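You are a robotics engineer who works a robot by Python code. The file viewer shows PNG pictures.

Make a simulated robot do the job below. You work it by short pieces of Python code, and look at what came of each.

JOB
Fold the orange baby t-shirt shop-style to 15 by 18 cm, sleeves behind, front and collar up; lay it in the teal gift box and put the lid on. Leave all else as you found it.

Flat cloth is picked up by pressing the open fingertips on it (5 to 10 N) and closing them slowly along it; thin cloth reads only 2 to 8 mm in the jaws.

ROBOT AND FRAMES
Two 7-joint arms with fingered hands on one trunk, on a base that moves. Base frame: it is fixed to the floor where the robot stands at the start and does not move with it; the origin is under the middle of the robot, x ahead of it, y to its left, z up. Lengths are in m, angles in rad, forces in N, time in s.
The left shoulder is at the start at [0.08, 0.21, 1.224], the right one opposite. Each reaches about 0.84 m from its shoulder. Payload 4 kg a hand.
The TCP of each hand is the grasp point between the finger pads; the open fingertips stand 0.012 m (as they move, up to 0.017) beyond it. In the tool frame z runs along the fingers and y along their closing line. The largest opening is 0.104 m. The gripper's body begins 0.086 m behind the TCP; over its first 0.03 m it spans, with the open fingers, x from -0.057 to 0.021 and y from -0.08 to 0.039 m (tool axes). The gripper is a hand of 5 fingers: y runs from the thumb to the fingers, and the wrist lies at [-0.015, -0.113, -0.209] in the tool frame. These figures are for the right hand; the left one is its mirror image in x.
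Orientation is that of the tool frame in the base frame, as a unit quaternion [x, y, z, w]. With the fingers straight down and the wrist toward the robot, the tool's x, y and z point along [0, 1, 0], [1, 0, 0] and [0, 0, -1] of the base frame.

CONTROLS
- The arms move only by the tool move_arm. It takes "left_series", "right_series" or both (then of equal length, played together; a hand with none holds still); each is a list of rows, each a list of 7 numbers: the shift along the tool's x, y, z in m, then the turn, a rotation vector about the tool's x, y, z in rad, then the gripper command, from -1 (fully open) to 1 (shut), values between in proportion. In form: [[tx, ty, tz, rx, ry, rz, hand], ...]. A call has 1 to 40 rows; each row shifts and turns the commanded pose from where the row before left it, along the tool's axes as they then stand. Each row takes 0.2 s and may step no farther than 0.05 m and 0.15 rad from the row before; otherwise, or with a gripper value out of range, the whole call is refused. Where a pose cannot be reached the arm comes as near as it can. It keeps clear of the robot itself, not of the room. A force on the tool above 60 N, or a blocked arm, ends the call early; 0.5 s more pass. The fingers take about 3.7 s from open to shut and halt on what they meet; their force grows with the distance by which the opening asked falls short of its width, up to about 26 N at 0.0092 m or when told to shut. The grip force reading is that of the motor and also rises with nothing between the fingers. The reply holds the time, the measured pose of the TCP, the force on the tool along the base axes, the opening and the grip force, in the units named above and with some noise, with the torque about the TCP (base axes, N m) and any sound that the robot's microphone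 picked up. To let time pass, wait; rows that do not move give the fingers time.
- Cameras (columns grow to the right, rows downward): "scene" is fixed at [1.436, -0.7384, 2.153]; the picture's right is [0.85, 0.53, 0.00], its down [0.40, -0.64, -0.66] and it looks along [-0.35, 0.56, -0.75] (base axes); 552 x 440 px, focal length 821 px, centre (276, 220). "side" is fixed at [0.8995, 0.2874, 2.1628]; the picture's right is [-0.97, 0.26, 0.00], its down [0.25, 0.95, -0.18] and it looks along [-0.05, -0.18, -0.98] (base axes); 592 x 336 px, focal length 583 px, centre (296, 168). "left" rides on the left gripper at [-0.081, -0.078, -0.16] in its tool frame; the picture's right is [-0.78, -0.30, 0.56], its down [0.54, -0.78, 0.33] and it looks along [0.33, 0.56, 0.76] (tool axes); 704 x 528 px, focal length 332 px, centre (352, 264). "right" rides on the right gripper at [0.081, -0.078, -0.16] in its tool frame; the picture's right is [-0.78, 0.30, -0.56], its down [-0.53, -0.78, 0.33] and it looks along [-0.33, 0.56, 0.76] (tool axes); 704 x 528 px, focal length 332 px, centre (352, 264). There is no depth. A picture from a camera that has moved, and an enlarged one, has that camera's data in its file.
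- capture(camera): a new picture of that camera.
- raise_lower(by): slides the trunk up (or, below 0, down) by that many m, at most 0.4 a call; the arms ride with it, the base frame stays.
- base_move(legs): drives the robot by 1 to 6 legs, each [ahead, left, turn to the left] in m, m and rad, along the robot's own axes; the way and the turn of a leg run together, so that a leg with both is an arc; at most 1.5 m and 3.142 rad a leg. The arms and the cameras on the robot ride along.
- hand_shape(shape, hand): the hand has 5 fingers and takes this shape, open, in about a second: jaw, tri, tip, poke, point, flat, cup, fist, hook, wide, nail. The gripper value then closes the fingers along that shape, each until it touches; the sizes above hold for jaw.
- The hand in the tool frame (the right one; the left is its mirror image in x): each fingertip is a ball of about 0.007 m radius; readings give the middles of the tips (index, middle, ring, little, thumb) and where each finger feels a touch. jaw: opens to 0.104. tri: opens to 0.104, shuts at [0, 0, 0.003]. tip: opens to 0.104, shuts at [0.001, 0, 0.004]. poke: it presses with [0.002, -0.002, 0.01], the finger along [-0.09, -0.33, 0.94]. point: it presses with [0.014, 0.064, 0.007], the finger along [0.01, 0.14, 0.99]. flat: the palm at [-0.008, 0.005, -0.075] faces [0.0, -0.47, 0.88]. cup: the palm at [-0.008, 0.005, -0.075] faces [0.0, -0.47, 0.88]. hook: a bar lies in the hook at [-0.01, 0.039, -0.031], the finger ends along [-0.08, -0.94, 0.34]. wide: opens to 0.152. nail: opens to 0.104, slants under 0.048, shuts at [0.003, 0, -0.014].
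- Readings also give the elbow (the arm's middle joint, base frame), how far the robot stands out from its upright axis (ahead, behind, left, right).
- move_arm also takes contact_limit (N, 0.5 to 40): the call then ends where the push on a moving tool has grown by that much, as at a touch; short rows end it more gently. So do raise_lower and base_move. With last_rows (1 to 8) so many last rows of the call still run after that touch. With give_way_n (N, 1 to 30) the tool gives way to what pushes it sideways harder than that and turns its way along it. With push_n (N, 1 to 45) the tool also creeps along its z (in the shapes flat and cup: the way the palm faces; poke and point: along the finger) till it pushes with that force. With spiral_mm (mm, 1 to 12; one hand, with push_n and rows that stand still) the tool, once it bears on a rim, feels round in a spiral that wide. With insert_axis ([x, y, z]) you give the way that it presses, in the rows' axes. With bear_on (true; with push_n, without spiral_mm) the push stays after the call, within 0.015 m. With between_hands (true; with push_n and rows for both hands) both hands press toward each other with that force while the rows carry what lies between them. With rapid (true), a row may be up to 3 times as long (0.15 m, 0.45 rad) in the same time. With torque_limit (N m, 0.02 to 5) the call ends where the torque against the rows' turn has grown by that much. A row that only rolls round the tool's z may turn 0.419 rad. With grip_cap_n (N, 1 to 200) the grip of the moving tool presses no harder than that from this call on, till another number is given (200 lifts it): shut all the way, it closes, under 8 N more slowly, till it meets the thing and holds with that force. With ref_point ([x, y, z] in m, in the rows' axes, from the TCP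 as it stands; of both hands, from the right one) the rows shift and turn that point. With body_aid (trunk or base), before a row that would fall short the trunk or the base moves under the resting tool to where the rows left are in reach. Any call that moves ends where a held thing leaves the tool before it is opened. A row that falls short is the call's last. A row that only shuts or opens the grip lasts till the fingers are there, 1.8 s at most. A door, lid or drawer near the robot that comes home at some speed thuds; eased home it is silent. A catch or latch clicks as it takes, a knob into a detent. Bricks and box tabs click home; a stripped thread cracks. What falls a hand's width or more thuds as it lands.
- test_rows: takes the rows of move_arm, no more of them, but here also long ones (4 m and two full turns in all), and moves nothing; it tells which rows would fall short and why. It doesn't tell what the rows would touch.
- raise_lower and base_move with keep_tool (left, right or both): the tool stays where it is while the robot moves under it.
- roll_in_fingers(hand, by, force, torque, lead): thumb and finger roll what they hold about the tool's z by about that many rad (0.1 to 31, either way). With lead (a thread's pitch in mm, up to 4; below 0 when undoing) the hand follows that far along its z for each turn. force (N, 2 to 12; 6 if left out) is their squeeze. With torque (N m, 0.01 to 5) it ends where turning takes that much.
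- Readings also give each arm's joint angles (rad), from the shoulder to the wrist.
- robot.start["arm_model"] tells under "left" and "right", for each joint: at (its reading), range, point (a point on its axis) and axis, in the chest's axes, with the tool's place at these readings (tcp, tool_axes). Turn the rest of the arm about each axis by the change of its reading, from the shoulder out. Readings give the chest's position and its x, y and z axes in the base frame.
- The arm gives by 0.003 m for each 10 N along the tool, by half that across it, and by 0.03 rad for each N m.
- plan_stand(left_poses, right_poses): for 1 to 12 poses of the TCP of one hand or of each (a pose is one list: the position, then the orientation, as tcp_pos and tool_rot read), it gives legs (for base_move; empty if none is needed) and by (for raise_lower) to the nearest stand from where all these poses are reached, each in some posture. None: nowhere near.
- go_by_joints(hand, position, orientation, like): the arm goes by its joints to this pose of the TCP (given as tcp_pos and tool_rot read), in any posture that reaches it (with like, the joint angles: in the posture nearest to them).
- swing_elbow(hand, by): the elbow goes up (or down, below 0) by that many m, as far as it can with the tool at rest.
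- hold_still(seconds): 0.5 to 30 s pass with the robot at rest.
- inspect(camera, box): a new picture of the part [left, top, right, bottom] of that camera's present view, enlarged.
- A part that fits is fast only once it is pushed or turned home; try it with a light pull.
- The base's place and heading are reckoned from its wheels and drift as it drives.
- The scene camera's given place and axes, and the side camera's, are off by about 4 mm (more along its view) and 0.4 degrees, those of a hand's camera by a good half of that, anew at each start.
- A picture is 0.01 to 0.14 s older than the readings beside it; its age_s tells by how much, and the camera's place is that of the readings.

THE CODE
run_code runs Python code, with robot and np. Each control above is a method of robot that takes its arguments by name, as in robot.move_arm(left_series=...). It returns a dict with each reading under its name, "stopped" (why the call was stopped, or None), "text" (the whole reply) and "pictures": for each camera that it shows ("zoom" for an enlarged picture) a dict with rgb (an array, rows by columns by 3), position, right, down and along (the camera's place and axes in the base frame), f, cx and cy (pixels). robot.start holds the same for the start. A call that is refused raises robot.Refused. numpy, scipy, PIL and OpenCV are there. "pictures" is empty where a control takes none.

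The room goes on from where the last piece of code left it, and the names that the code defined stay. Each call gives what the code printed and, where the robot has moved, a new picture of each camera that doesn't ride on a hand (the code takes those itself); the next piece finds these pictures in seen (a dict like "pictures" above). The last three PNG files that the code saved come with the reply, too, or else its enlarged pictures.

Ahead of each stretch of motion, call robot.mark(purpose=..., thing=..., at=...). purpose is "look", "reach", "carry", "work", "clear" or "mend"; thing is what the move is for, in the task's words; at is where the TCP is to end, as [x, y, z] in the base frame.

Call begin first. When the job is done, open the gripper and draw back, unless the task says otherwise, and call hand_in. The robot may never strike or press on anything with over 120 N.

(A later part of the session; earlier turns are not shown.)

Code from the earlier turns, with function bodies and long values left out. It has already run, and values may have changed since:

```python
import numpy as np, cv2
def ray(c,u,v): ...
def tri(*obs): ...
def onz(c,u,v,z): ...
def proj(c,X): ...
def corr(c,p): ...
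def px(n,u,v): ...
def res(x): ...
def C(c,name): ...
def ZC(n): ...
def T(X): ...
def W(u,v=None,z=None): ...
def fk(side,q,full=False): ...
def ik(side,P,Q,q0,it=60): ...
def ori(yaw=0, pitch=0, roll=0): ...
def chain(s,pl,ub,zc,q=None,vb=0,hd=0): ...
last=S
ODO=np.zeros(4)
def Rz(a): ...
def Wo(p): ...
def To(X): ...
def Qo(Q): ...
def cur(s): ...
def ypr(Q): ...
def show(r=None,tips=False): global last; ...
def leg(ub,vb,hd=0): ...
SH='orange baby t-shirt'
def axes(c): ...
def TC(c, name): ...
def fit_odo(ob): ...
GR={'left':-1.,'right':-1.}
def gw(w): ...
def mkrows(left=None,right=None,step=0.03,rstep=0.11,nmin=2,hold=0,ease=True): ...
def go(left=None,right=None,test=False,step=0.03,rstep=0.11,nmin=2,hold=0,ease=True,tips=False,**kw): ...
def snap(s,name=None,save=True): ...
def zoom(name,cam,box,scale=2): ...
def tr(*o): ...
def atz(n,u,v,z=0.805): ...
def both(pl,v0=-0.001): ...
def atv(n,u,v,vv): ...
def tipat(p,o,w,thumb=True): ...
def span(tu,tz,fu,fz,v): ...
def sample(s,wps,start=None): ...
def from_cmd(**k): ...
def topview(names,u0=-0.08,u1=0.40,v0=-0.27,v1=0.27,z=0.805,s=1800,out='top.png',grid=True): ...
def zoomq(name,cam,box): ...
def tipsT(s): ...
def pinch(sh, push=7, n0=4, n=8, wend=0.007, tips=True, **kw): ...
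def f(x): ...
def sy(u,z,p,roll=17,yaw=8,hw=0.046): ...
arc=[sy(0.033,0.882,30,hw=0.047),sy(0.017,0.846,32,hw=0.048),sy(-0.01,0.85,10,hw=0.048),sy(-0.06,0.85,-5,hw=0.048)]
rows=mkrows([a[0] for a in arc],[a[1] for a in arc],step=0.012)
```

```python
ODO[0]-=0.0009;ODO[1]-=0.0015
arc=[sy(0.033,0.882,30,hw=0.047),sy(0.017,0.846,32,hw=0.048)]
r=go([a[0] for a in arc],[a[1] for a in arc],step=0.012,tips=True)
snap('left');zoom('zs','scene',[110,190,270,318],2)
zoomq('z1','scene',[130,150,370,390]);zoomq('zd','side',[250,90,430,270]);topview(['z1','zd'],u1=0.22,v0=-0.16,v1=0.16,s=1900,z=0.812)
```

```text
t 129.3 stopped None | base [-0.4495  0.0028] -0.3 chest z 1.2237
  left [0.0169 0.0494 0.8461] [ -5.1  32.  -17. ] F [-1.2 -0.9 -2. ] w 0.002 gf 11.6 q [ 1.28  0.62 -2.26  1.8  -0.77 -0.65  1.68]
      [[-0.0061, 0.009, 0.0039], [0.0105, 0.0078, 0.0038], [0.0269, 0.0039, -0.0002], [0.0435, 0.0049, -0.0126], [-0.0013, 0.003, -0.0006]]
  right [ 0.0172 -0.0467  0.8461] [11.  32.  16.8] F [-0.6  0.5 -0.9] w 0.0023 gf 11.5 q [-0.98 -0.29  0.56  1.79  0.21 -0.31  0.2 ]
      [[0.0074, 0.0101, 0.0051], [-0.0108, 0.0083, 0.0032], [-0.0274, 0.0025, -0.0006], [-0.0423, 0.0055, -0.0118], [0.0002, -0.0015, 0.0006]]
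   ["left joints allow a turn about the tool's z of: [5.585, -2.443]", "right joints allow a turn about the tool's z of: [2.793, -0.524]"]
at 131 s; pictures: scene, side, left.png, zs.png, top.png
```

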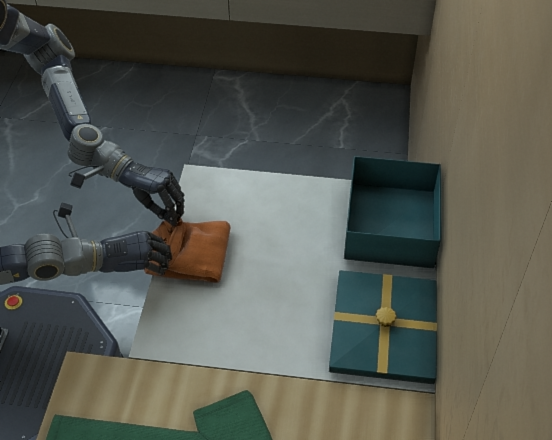

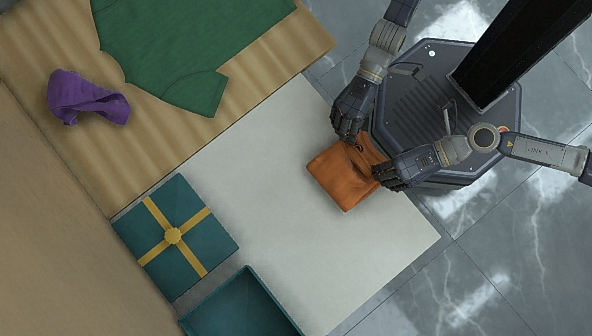

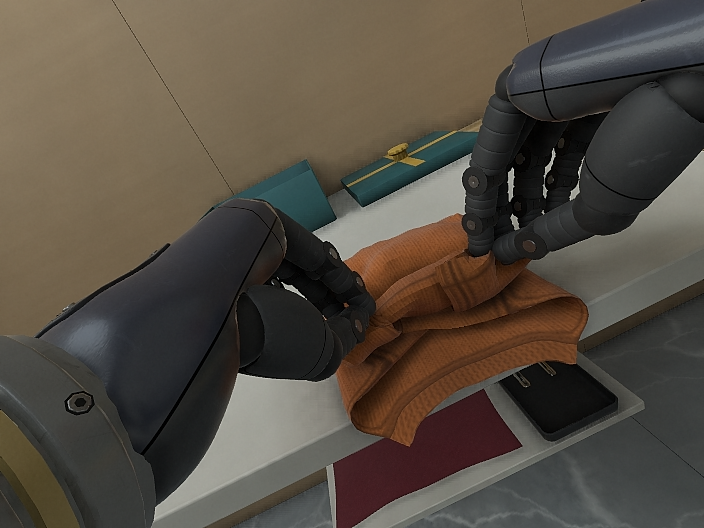

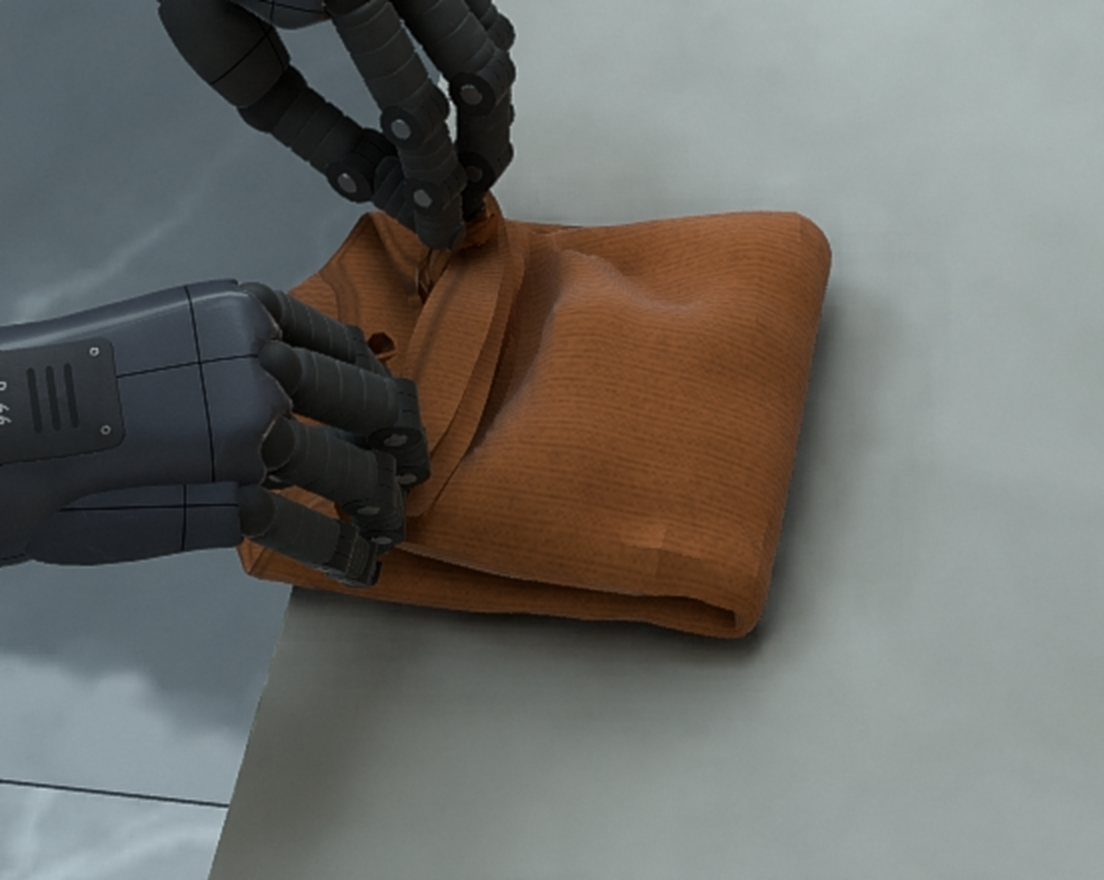

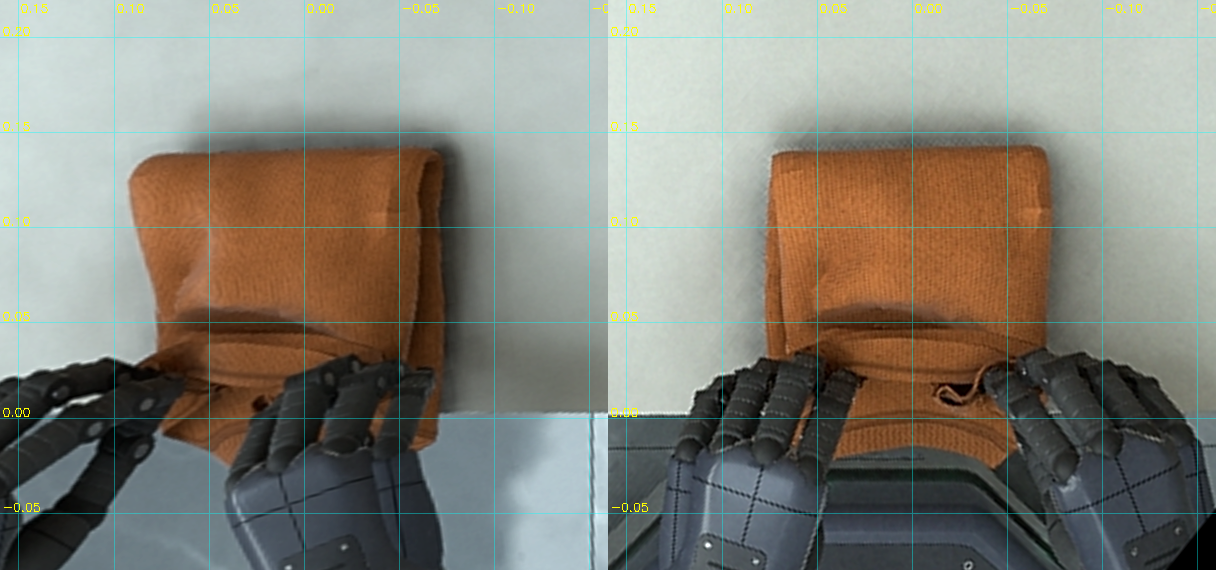

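```python
robot.mark(purpose='clear',thing=SH,at=Wo([0.0,0.049,0.85]).tolist())
GR['left']=GR['right']=gw(0.004)
r=go([tipat((0.026,0.049,0.850),(-5,10,-17),0.034,thumb=False)],[tipat((0.026,-0.045,0.850),(11,10,17),0.034,thumb=False)],nmin=7,ease=False,rstep=0.075)
snap('left');zoom('zs','scene',[110,190,270,318],2)
zoomq('z1','scene',[130,150,370,390]);zoomq('zd','side',[250,90,430,270]);topview(['z1','zd'],u1=0.22,v0=-0.16,v1=0.16,s=1900,z=0.812)
```

```text
t 132.9 stopped None | base [-0.4494  0.0028] -0.3 chest z 1.2241
  left [0.0021 0.0517 0.8488] [ -5.1  10.1 -16.8] F [ 1.6  0.5 -0.6] w 0.0313 gf 0.1 q [ 0.96  0.87 -2.    1.9   0.05 -0.9   1.42]
  right [ 0.0026 -0.0498  0.8488] [10.9 10.1 17.5] F [-0.4  1.3 -2.5] w 0.0324 gf 0.2 q [-0.97 -0.07  0.72  1.88  0.27 -0.98  0.1 ]
   ["left joints allow a turn about the tool's z of: [5.934, -1.571]", "right joints allow a turn about the tool's z of: [3.84, -3.665]"]
at 133 s; pictures: scene, side, left.png, zs.png, top.png
```

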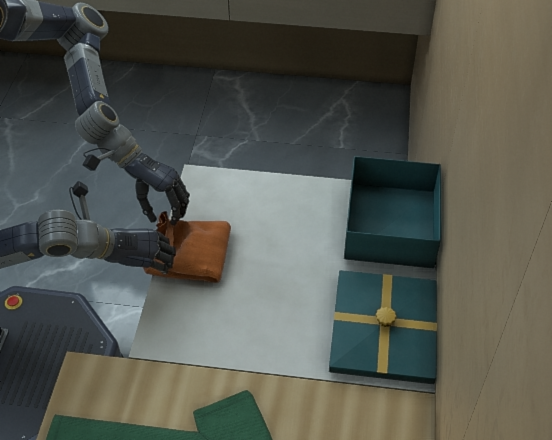

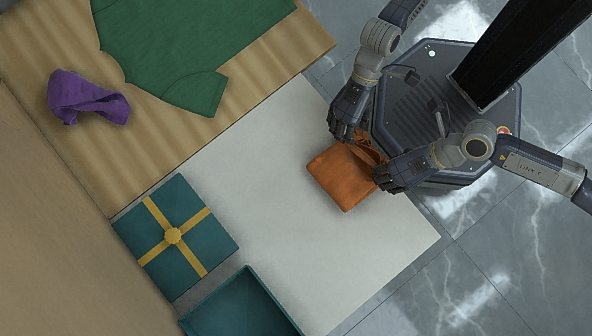

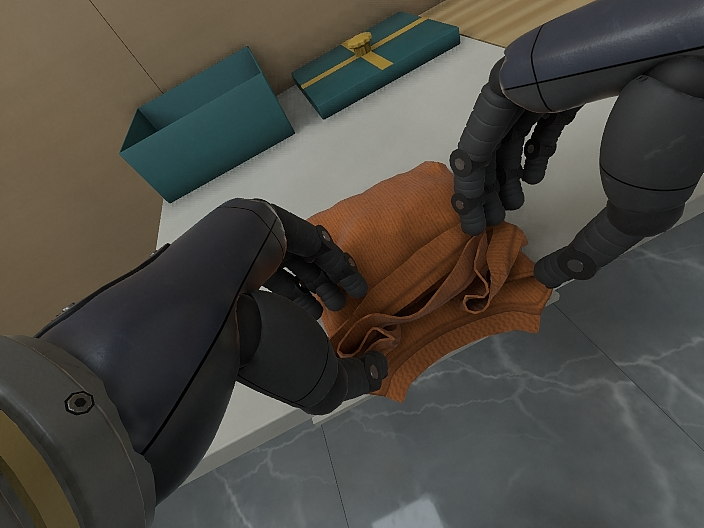

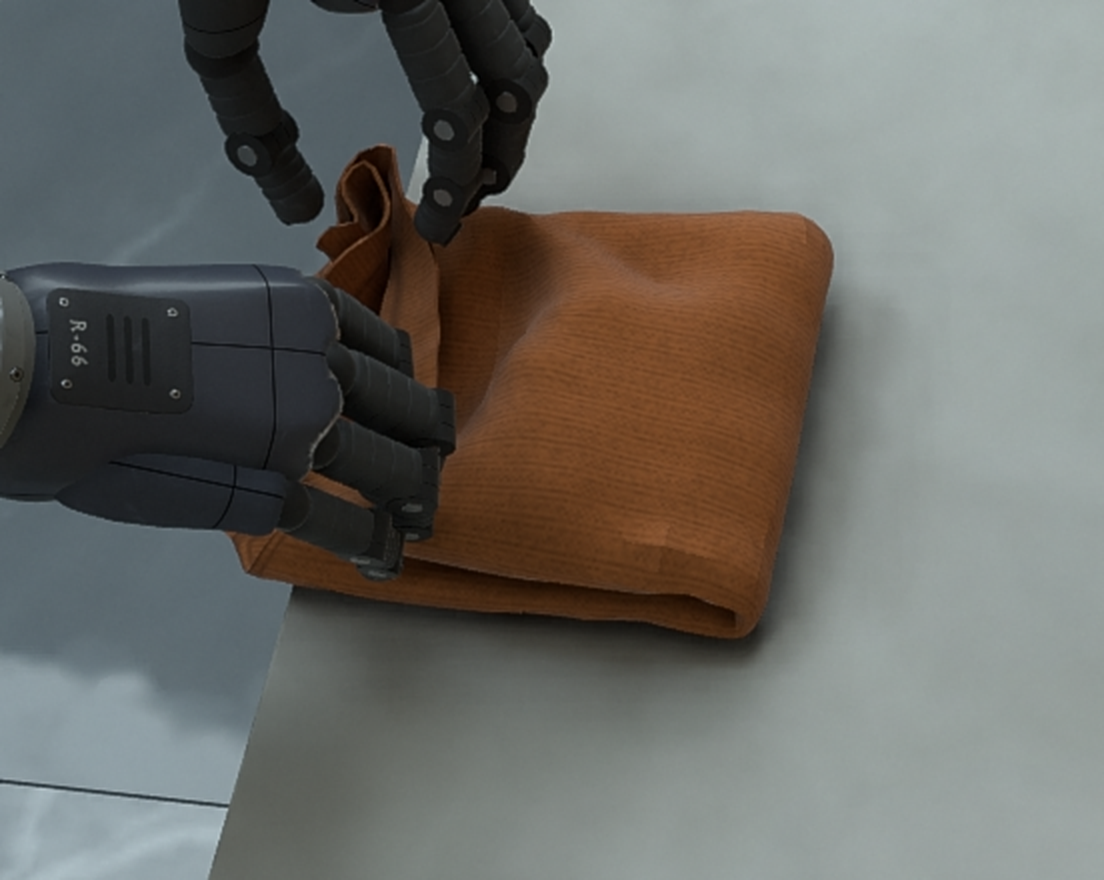

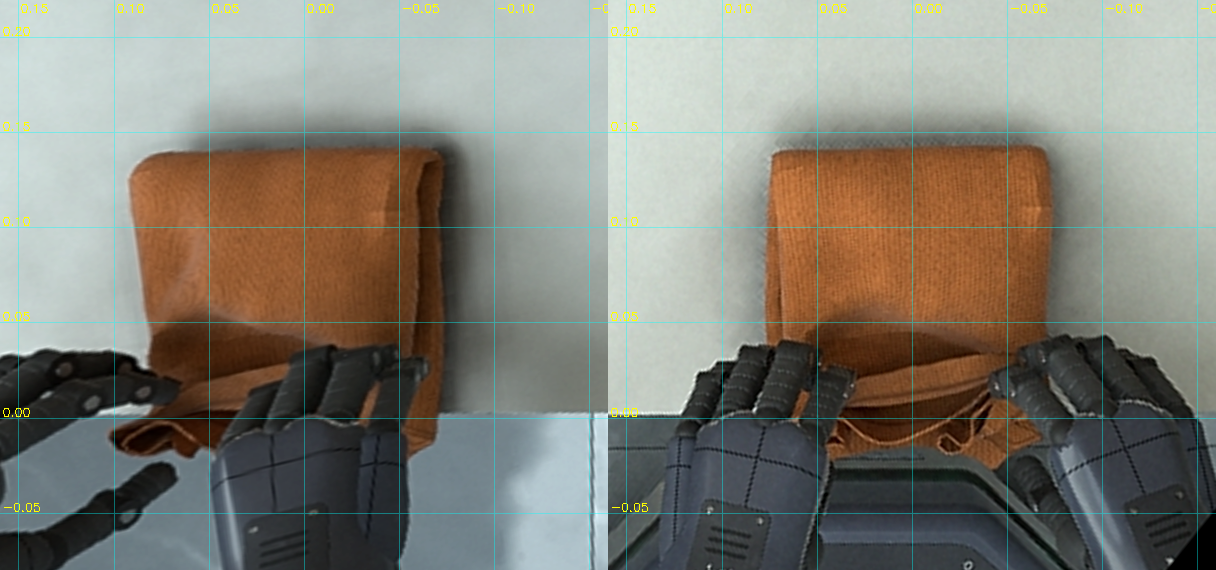

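```python
robot.mark(purpose='work',thing=SH,at=Wo([-0.055,0.047,0.842]).tolist())
pl=[(0.020,0.842,2,15),(-0.005,0.836,-4,14),(-0.032,0.834,-8,14)]
r=go([tipat((u,0.047,z),(-8,p,-ro),0.034,thumb=False) for u,z,p,ro in pl],[tipat((u,-0.043,z),(13,p,ro),0.034,thumb=False) for u,z,p,ro in pl],step=0.01,rstep=0.07)
snap('left');zoom('zs','scene',[110,190,270,318],2)
zoomq('z1','scene',[130,150,370,390]);zoomq('zd','side',[250,90,430,270]);topview(['z1','zd'],u1=0.22,v0=-0.16,v1=0.16,s=1900,z=0.812)
```

```text
t 135.4 stopped None | base [-0.4494  0.0028] -0.3 chest z 1.2238
  left [-0.0555  0.0512  0.8403] [ -7.7  -8.2 -14.1] F [ 1.2  1.2 -0.4] w 0.0315 gf 0.1 q [ 0.83  1.   -1.94  1.94  0.5  -1.09  1.33]
  right [-0.0547 -0.049   0.8402] [12.8 -8.  13.9] F [-0.8  0.  -1.6] w 0.0326 gf 0.0 q [-0.98  0.04  0.7   1.93  0.15 -1.43  0.16]
   ["left joints allow a turn about the tool's z of: [0.698, -2.094]", "right joints allow a turn about the tool's z of: [3.491, -3.665]"]
at 139 s; pictures: scene, side, left.png, zs.png, top.png
```

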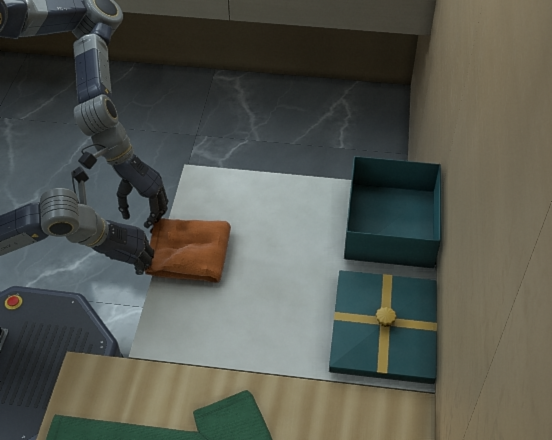

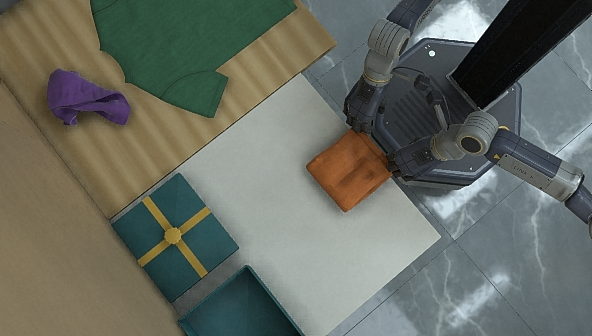

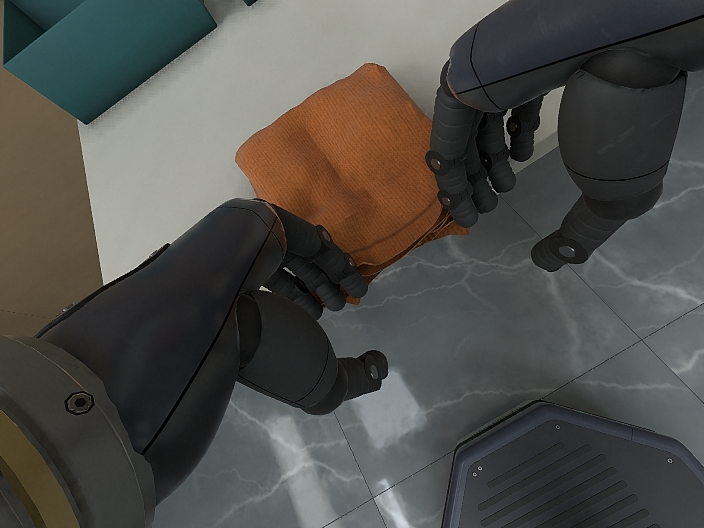

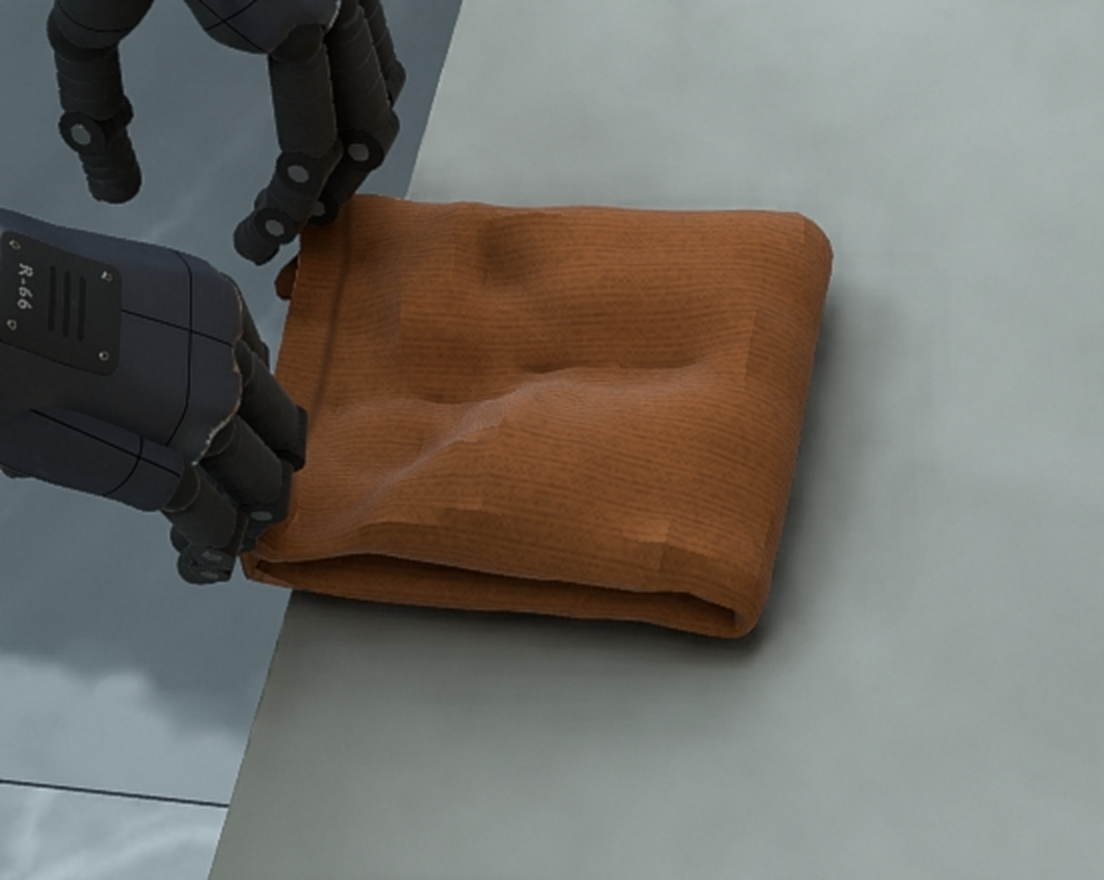

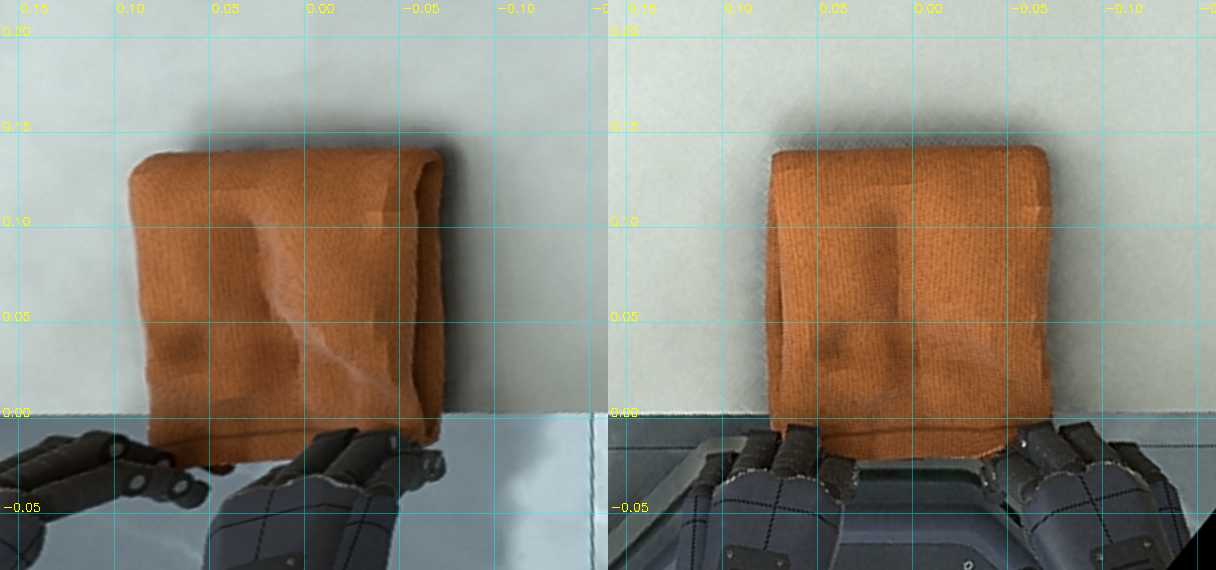

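```python
PALM=np.array([-0.008,0.005,-0.075])
def palmat(p,o): return (np.array(p)-ori(*o)@PALM,o,-1.)
WL=[((-0.085,0.045,0.845),(-6,8,-10),gw(0.045)),((-0.115,0.015,0.825),(-2,35,-3),gw(0.07)),((-0.12,0.001,0.805),(0,48,0),gw(0.08))]
WR=[((-0.06,-0.06,0.865),(22,-2,12)),((-0.02,-0.07,0.885),(45,10,6)),((0.04,-0.05,0.885),(65,20,2))]
WL2=[((-0.06,0.001,0.795),(0,55,0)),((-0.014,0.001,0.808),(0,55,0)),((-0.014,0.001,0.808),(0,55,0))]
WR2=[palmat((0.115,-0.04,0.87),(80,28,0)),palmat((0.115,-0.04,0.82),(80,28,0)),palmat((0.062,-0.04,0.82),(80,28,0))]
rows=mkrows(WL+WL2,WR+WR2,step=0.035,rstep=0.13);print(len(rows['left_series']),robot.test_rows(**rows)['text'])
chain('left',[(w[0],w[1]) for w in WL+WL2[:2]],-0.4494,1.2235,q=last['left_joint angles'])
chain('right',[(np.round(w[0],3),w[1]) for w in WR+WR2],-0.4494,1.2235,q=last['right_joint angles']);
```

```text
18 every row is in reach
left fingertips at the last pose, as now bent (base frame): [[0.66, 0.042, 0.826], [0.653, 0.057, 0.826], [0.644, 0.071, 0.829], [0.629, 0.082, 0.836], [0.632, 0.036, 0.787]]
right fingertips at the last pose, as now bent (base frame): [[0.7, 0.082, 0.758], [0.717, 0.087, 0.758], [0.734, 0.09, 0.762], [0.748, 0.089, 0.774], [0.717, 0.041, 0.737]]
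   l (-0.085, 0.045, 0.845) (-6, 8, -10) e0.000 m0.31 [ 0.96  0.86 -2.25  2.11 -0.14 -1.22  1.57] [-0.25  0.41  1.04]
   l (-0.115, 0.015, 0.825) (-2, 35, -3) e0.000 m0.02 [ 0.68  0.58 -2.54  1.82 -0.89 -1.7   1.91] [-0.24  0.33  0.98]
   l (-0.12, 0.001, 0.805) (0, 48, 0) e0.000 m0.03 [ 0.68  0.36 -2.54  1.5  -1.18 -1.76  1.96] [-0.28  0.29  0.95]
   l (-0.06, 0.001, 0.795) (0, 55, 0) e0.000 m0.04 [ 1.04  0.25 -2.53  1.31 -1.5  -1.46  2.04] [-0.34  0.29  0.94]
   l (-0.014, 0.001, 0.808) (0, 55, 0) e0.000 m0.04 [ 1.32  0.18 -2.52  1.32 -1.65 -1.21  2.01] [-0.37  0.28  0.93]
   r [-0.06  -0.06   0.865] (22, -2, 12) e0.000 m0.53 [-0.97 -0.03  0.71  2.03  0.26 -1.42 -0.01] [-0.4  -0.22  0.92]
   r [-0.02  -0.07   0.885] (45, 10, 6) e0.000 m0.54 [-0.83  0.12  0.84  1.93  0.55 -1.47 -0.7 ] [-0.37 -0.18  0.92]
   r [ 0.04  -0.05   0.885] (65, 20, 2) e0.000 m0.39 [-0.62  0.41  0.85  1.57  0.66 -1.62 -1.24] [-0.29 -0.14  0.94]
   r [ 0.112 -0.008  0.801] (80, 28, 0) e0.000 m0.52 [-0.32  0.71  0.78  0.75  0.65 -1.49 -1.8 ] [-0.2  -0.14  0.99]
   r [ 0.112 -0.008  0.751] (80, 28, 0) e0.000 m0.46 [-0.23  0.74  0.77  0.5   0.64 -1.37 -1.96] [-0.19 -0.15  0.99]
   r [ 0.059 -0.008  0.751] (80, 28, 0) e0.000 m0.54 [-0.42  0.53  0.83  0.85  0.74 -1.46 -1.87] [-0.25 -0.14  0.96]
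at 142 s; pictures: scene, side
```

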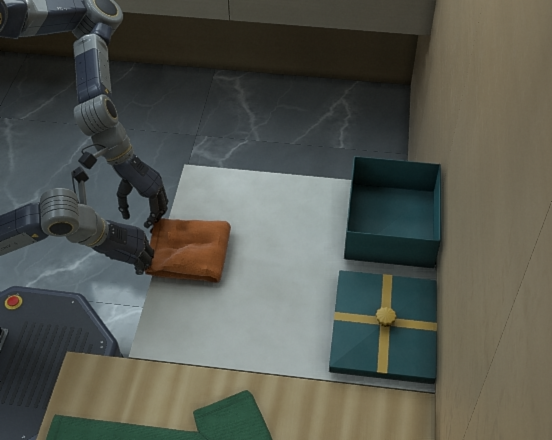

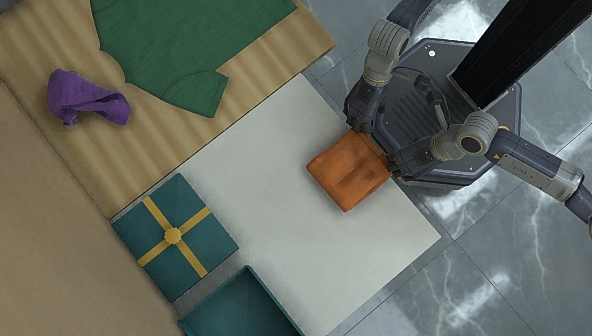

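```python
robot.mark(purpose='reach',thing=SH,at=Wo(WR2[1][0]).tolist())
r=go(WL,WR,step=0.03,rstep=0.12)
show(robot.hand_shape(shape='flat',hand='right'),tips=True);GR['right']=-1.
p,Q=cur('right');n=np.array([0,-0.47,0.88]);print([(np.array(t)-PALM)@n for t in last['right_fingertips']])
snap('left');zoom('zs','scene',[60,160,290,344],2)
```

```text
t 144.8 stopped None | base [-0.4495  0.0028] -0.3 chest z 1.2238
  left [-0.1202  0.0008  0.8052] [-0.4 47.9  0.1] F [ 0.5  1.  -1.7] w 0.0814 gf 0.1 q [ 0.68  0.35 -2.51  1.5  -1.2  -1.74  1.95]
  right [ 0.0399 -0.0497  0.8853] [65.  19.7  2.2] F [-1.3  0.  -1.5] w 0.0326 gf 0.1 q [-0.6   0.44  0.85  1.55  0.65 -1.64 -1.25]
   ["left joints allow a turn about the tool's z of: [0.349, -0.873]", "right joints allow a turn about the tool's z of: [4.538, -2.618]"]
t 145.7 stopped None | base [-0.4494  0.0028] -0.3 chest z 1.2238
  left [-0.1198  0.0009  0.8051] [-0.6 47.8  0.3] F [ 0.4  1.2 -1.6] w 0.0814 gf 0.1 q [ 0.68  0.35 -2.51  1.5  -1.19 -1.74  1.95]
      [[-0.0058, 0.0467, 0.0038], [0.0109, 0.0469, 0.004], [0.0277, 0.0469, -0.0001], [0.0422, 0.0448, -0.0135], [-0.0006, -0.0482, 0.003]]
  right [ 0.0398 -0.0498  0.8851] [65.  19.7  2.2] F [-1.3  0.  -1.5] w 0.0959 gf 0.0 q [-0.6   0.44  0.85  1.55  0.65 -1.64 -1.25]
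      [[0.0124, 0.0935, -0.0222], [-0.0096, 0.1007, -0.0122], [-0.0315, 0.0907, -0.0171], [-0.0528, 0.0689, -0.0298], [0.0477, 0.0529, -0.0448]]
[np.float64(0.004869000000000007), np.float64(0.010285000000000004), np.float64(0.010672999999999998), np.float64(0.009743), np.float64(0.004062999999999996)]
at 146 s; pictures: scene, side, left.png, zs.png
```

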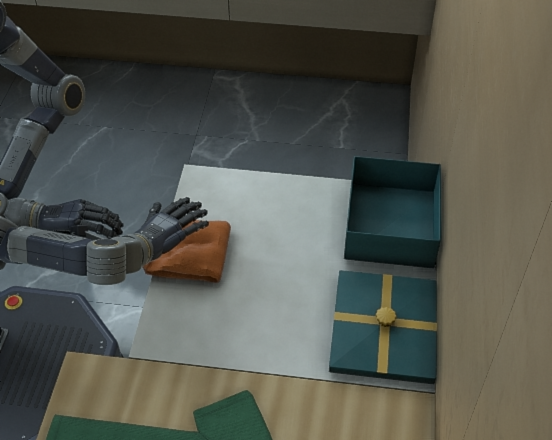

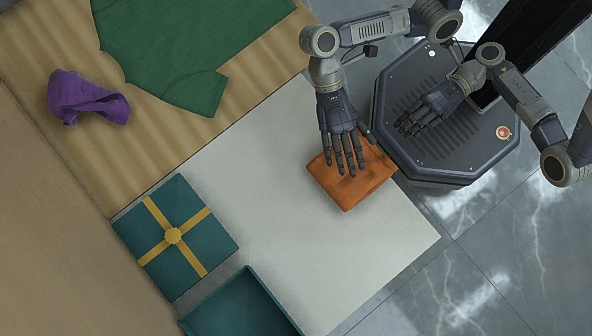

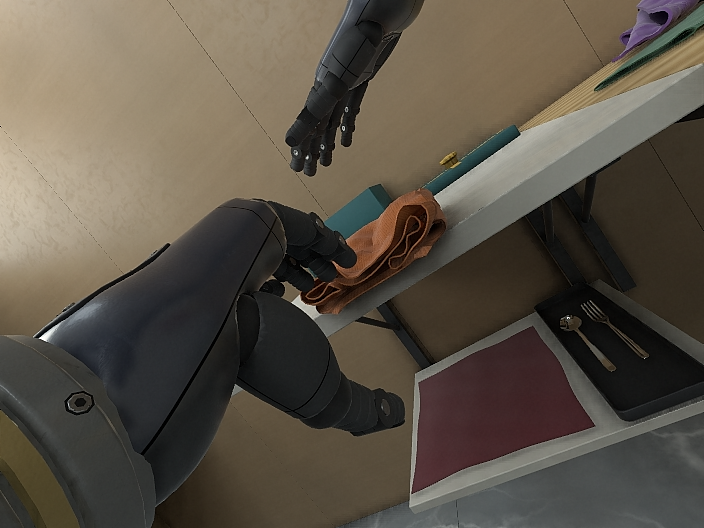

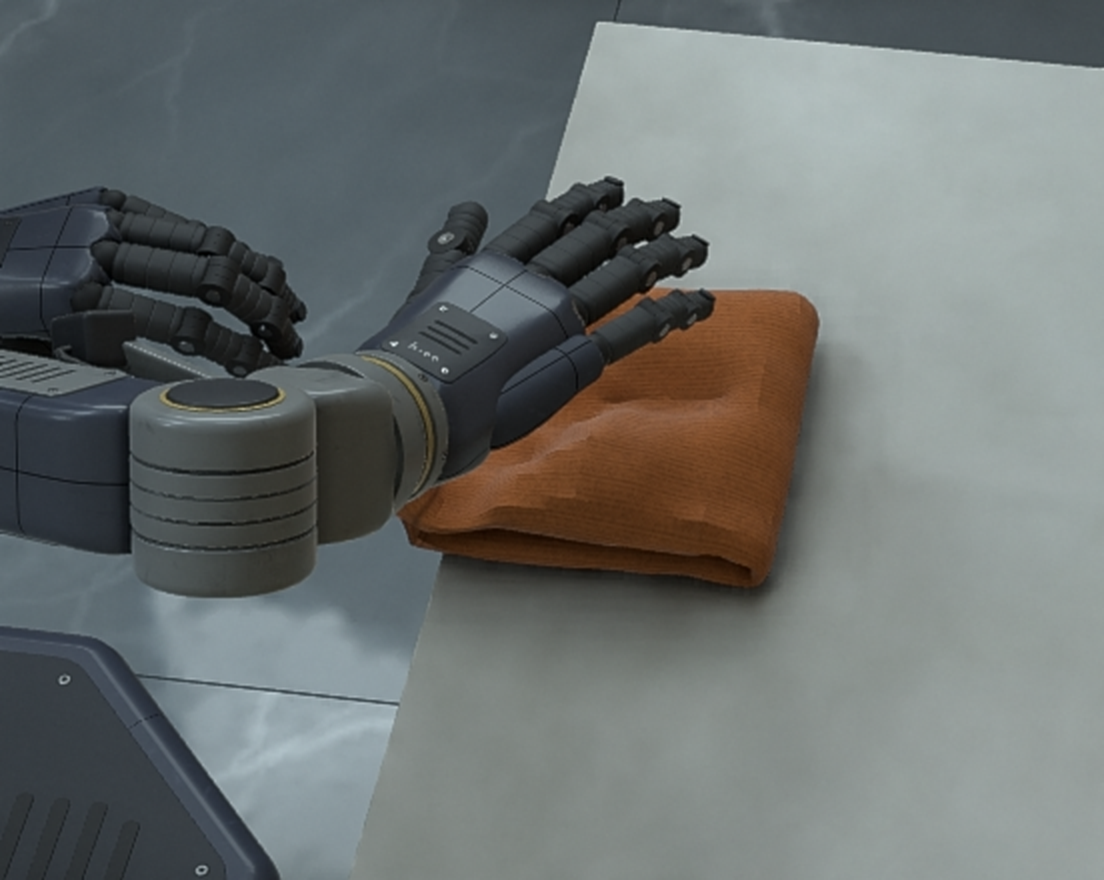

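```python
robot.mark(purpose='work',thing=SH,at=Wo(palmat((0.045,-0.05,0.822),(82,33,0))[0]).tolist())
WR=[palmat((0.043,-0.052,0.875),(80,31,0)),palmat((0.043,-0.052,0.834),(82,33,0))]
go(None,WR,test=True)
r=go(None,WR,step=0.025)
r=robot.move_arm(right_series=[[0]*6+[-1.]]*6,push_n=12);show(r,tips=True)
p,Q=cur('right');print('palm',p+Q@PALM);print(tipsT('right'))
snap('left');zoom('zs','scene',[60,160,290,344],2)
```

```text
6 rows every row is in reach
right fingertips at the last pose, as now bent (base frame): [[0.667, 0.109, 0.837], [0.685, 0.125, 0.833], [0.709, 0.122, 0.832], [0.737, 0.103, 0.831], [0.647, 0.054, 0.834]]
t 147.5 stopped None | base [-0.4494  0.0028] -0.3 chest z 1.2242
  left [-0.1198  0.0008  0.805 ] [-0.6 47.8  0.3] F [ 0.6  1.1 -1.6] w 0.0814 gf 0.0 q [ 0.68  0.35 -2.51  1.5  -1.19 -1.74  1.95]
  right [ 0.0409 -0.0147  0.7682] [82.1 33.1 -0.1] F [-1.2 -1.2  0.3] w 0.0959 gf 0.0 q [-0.4   0.51  0.86  0.89  0.8  -1.58 -1.91]
   ["right joints allow a turn about the tool's z of: [4.712, -1.396]"]
t 149.2 stopped None | base [-0.4495  0.0028] -0.3 chest z 1.2243
  left [-0.1205  0.0008  0.8051] [-0.6 47.9  0.2] F [ 0.6  1.1 -1.4] w 0.0814 gf 0.0 q [ 0.68  0.35 -2.51  1.49 -1.19 -1.73  1.95]
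      [[-0.0058, 0.0467, 0.0038], [0.0109, 0.0469, 0.004], [0.0277, 0.0469, -0.0001], [0.0422, 0.0448, -0.0135], [-0.0006, -0.0482, 0.003]]
  right [ 0.041  -0.0138  0.7502] [82.1 32.8 -0.2] F [-1.9 -2.3 10.8] w 0.0959 gf 0.1 q [-0.36  0.52  0.84  0.8   0.79 -1.54 -1.96]
      [[0.0127, 0.0955, -0.0246], [-0.0113, 0.1077, -0.0193], [-0.0332, 0.0968, -0.0239], [-0.0544, 0.0756, -0.0351], [0.0411, 0.0559, -0.0474]]
   ['left_mean force: [0.0, 1.27, -1.54]', 'right_mean force: [-0.11, -1.96, 4.41]', "right joints allow a turn about the tool's z of: [4.712, -1.222]"]
palm [ 0.0436 -0.051   0.816 ]
[[0.0375 0.0543 0.8226]
 [0.0631 0.0639 0.8248]
 [0.0832 0.0493 0.8229]
 [0.1008 0.0227 0.8209]
 [0.003  0.0131 0.8202]]
at 150 s; pictures: scene, side, left.png, zs.png
```

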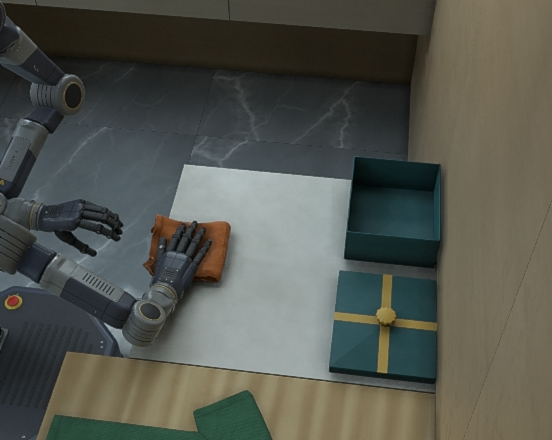

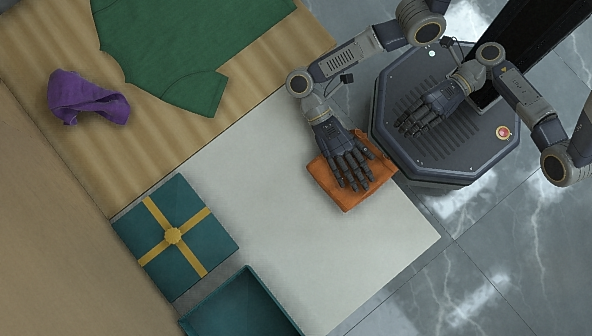

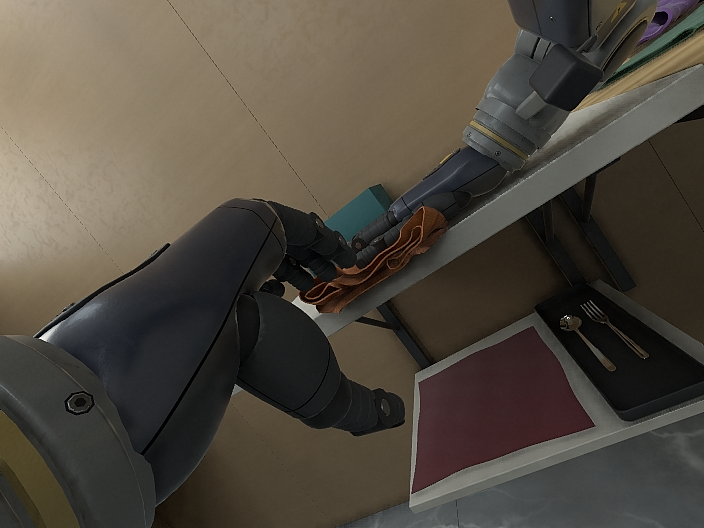

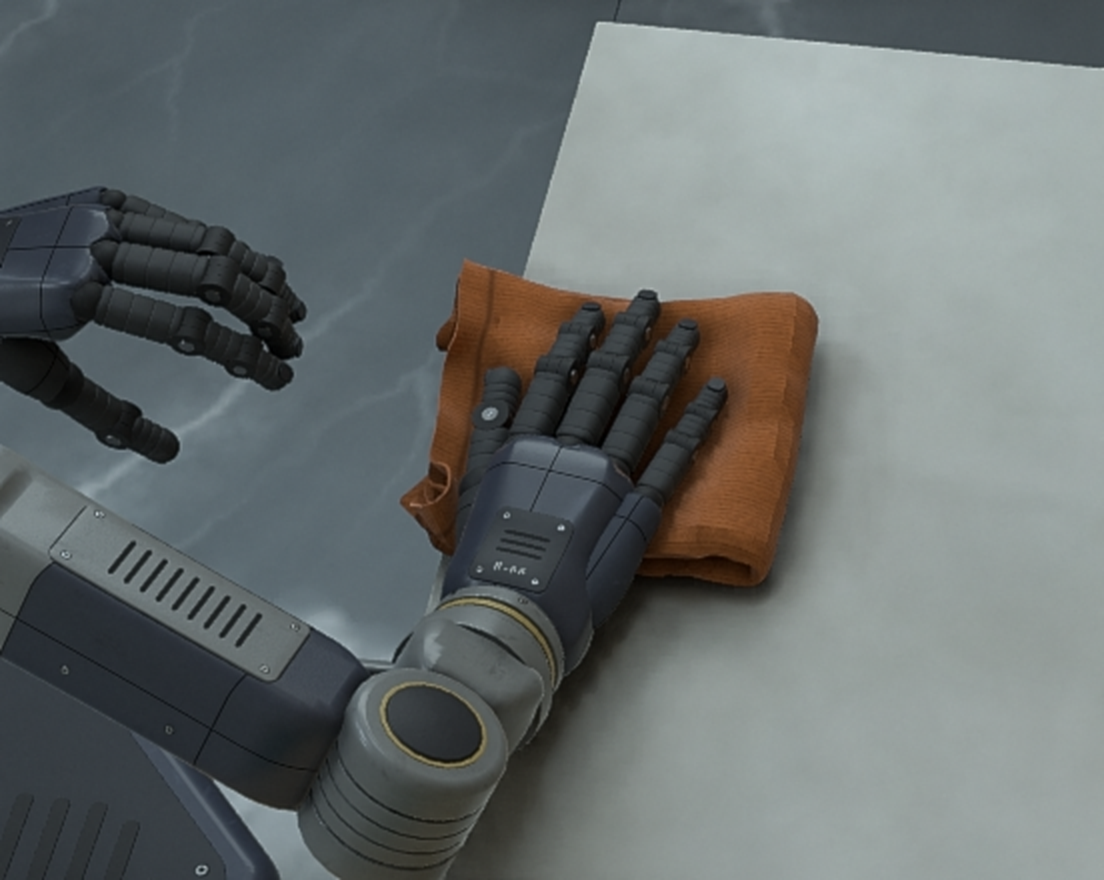

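```python
WR=[palmat((0.048,-0.052,0.848),(81,30,0)),palmat((0.10,-0.052,0.856),(80,29,0)),palmat((0.112,-0.052,0.838),(80,29,0))]
robot.mark(purpose='work',thing=SH,at=Wo(palmat((0.112,-0.052,0.82),(80,29,0))[0]).tolist())
r=go(None,WR,step=0.02)
r=robot.move_arm(right_series=[[0]*6+[-1.]]*6,push_n=9);show(r)
p,Q=cur('right');print('palm',p+Q@PALM);print(tipsT('right'))
snap('left');zoom('zs','scene',[60,160,290,344],2);zoomq('zd','side',[250,90,430,270]);topview(['zd'],u1=0.22,v0=-0.16,v1=0.16,s=1900,z=0.812)
```

```text
t 152.5 stopped None | base [-0.4494  0.0028] -0.3 chest z 1.2242
  left [-0.1201  0.0009  0.8052] [-0.6 47.9  0.2] F [ 0.4  1.  -2. ] w 0.0814 gf 0.1 q [ 0.68  0.35 -2.52  1.5  -1.2  -1.74  1.95]
  right [ 0.1089 -0.0179  0.7648] [80.3 29.2  0. ] F [-3.4 -0.1 -2. ] w 0.0959 gf 0.1 q [-0.2   0.74  0.76  0.54  0.66 -1.44 -1.94]
   ["right joints allow a turn about the tool's z of: [3.665, -0.349]"]
t 154.2 stopped None | base [-0.4494  0.0028] -0.3 chest z 1.2243
  left [-0.1201  0.0011  0.8051] [-0.6 47.9  0.2] F [ 0.4  1.1 -2.1] w 0.0814 gf 0.0 q [ 0.68  0.35 -2.51  1.49 -1.19 -1.74  1.95]
  right [ 0.1104 -0.018   0.7502] [80.1 29.2  0.2] F [-0.  -0.3  8. ] w 0.0 gf 0.0 q [-0.15  0.76  0.74  0.43  0.65 -1.39 -2.  ]
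   ['left_mean force: [-0.19, 1.25, -2.07]', 'right_mean force: [-1.48, -0.74, 3.69]', "right joints allow a turn about the tool's z of: [3.665, -0.175]"]
palm [ 0.113  -0.0512  0.8181]
[[0.1114 0.0555 0.8193]
 [0.1357 0.0618 0.8195]
 [0.1538 0.0485 0.8186]
 [0.1729 0.0199 0.8181]
 [0.0763 0.0145 0.8199]]
at 154 s; pictures: scene, side, left.png, zs.png, top.png
```

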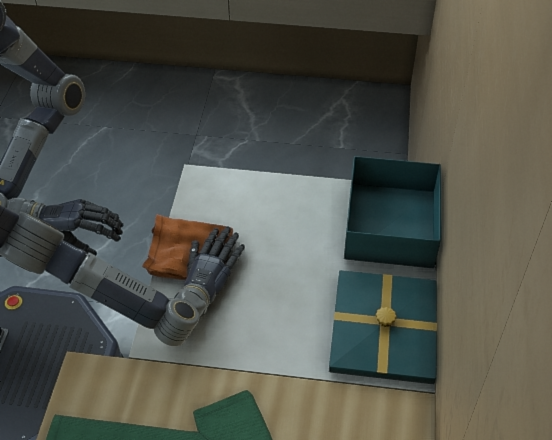

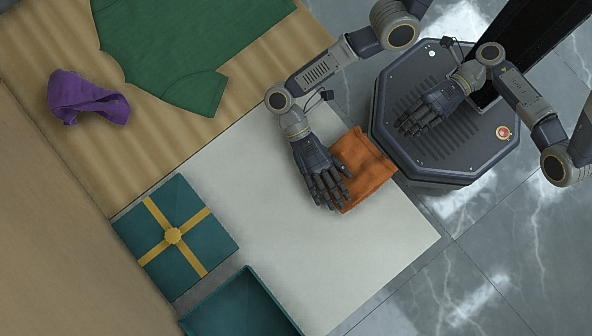

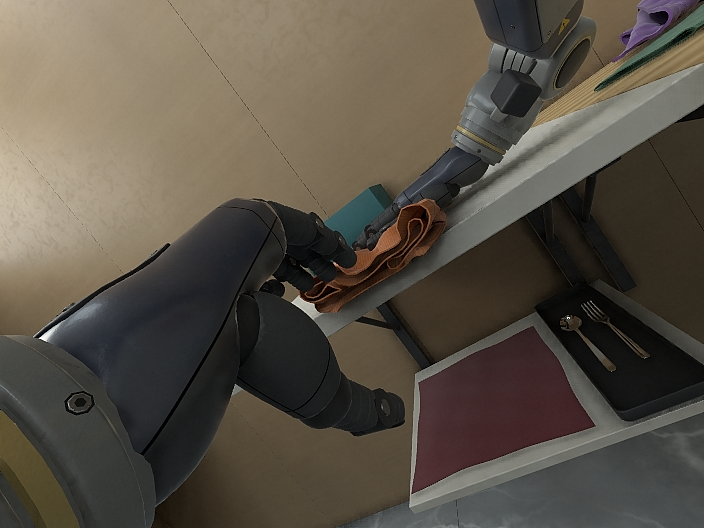

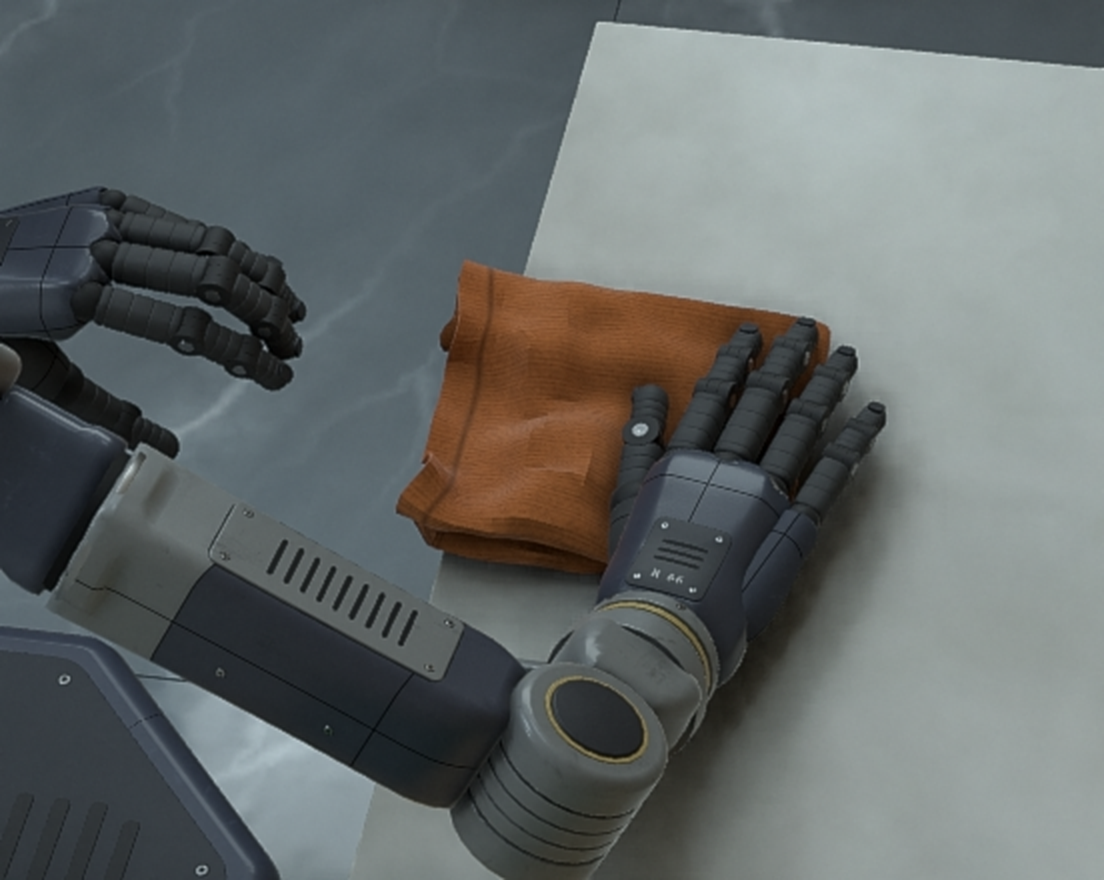

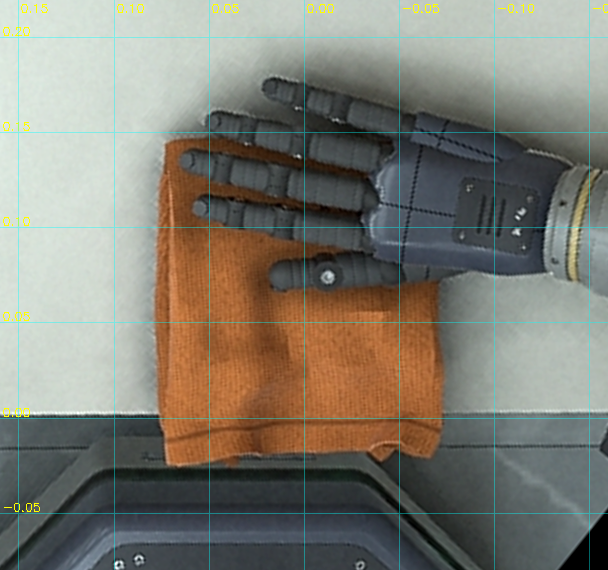

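```python
robot.mark(purpose='work',thing=SH,at=Wo([0.06,-0.018,0.75]).tolist())
p,Q=cur('right');d=Q.T@np.array([-0.05,0,0])
wts=np.array([.5,1,1,1,1,1,1,1,.5]);wts/=wts.sum()
r=robot.move_arm(right_series=[[*map(float,d*w),0,0,0,-1.] for w in wts],push_n=6);show(r)
print(tipsT('right'))
snap('left');zoom('zs','scene',[60,160,290,344],2);zoomq('zd','side',[250,90,430,270]);topview(['zd'],u0=-0.12,u1=0.18,v0=-0.16,v1=0.16,s=1900,z=0.812)
```

```text
t 156.5 stopped None | base [-0.4494  0.0028] -0.3 chest z 1.2242
  left [-0.12    0.0009  0.8051] [-0.6 47.9  0.2] F [ 0.1  1.3 -2.1] w 0.0814 gf 0.1 q [ 0.68  0.35 -2.51  1.5  -1.19 -1.74  1.95]
  right [ 0.061  -0.0174  0.7502] [80.  29.3  0.3] F [ 3.  -2.4  6.4] w 0.0 gf 0.1 q [-0.34  0.56  0.79  0.78  0.75 -1.48 -1.91]
   ["right joints allow a turn about the tool's z of: [4.363, -1.047]"]
[[0.062  0.0556 0.8182]
 [0.0864 0.0628 0.8179]
 [0.1047 0.0489 0.8187]
 [0.1236 0.0202 0.8181]
 [0.0259 0.0151 0.8198]]
at 158 s; pictures: scene, side, left.png, zs.png, top.png
```

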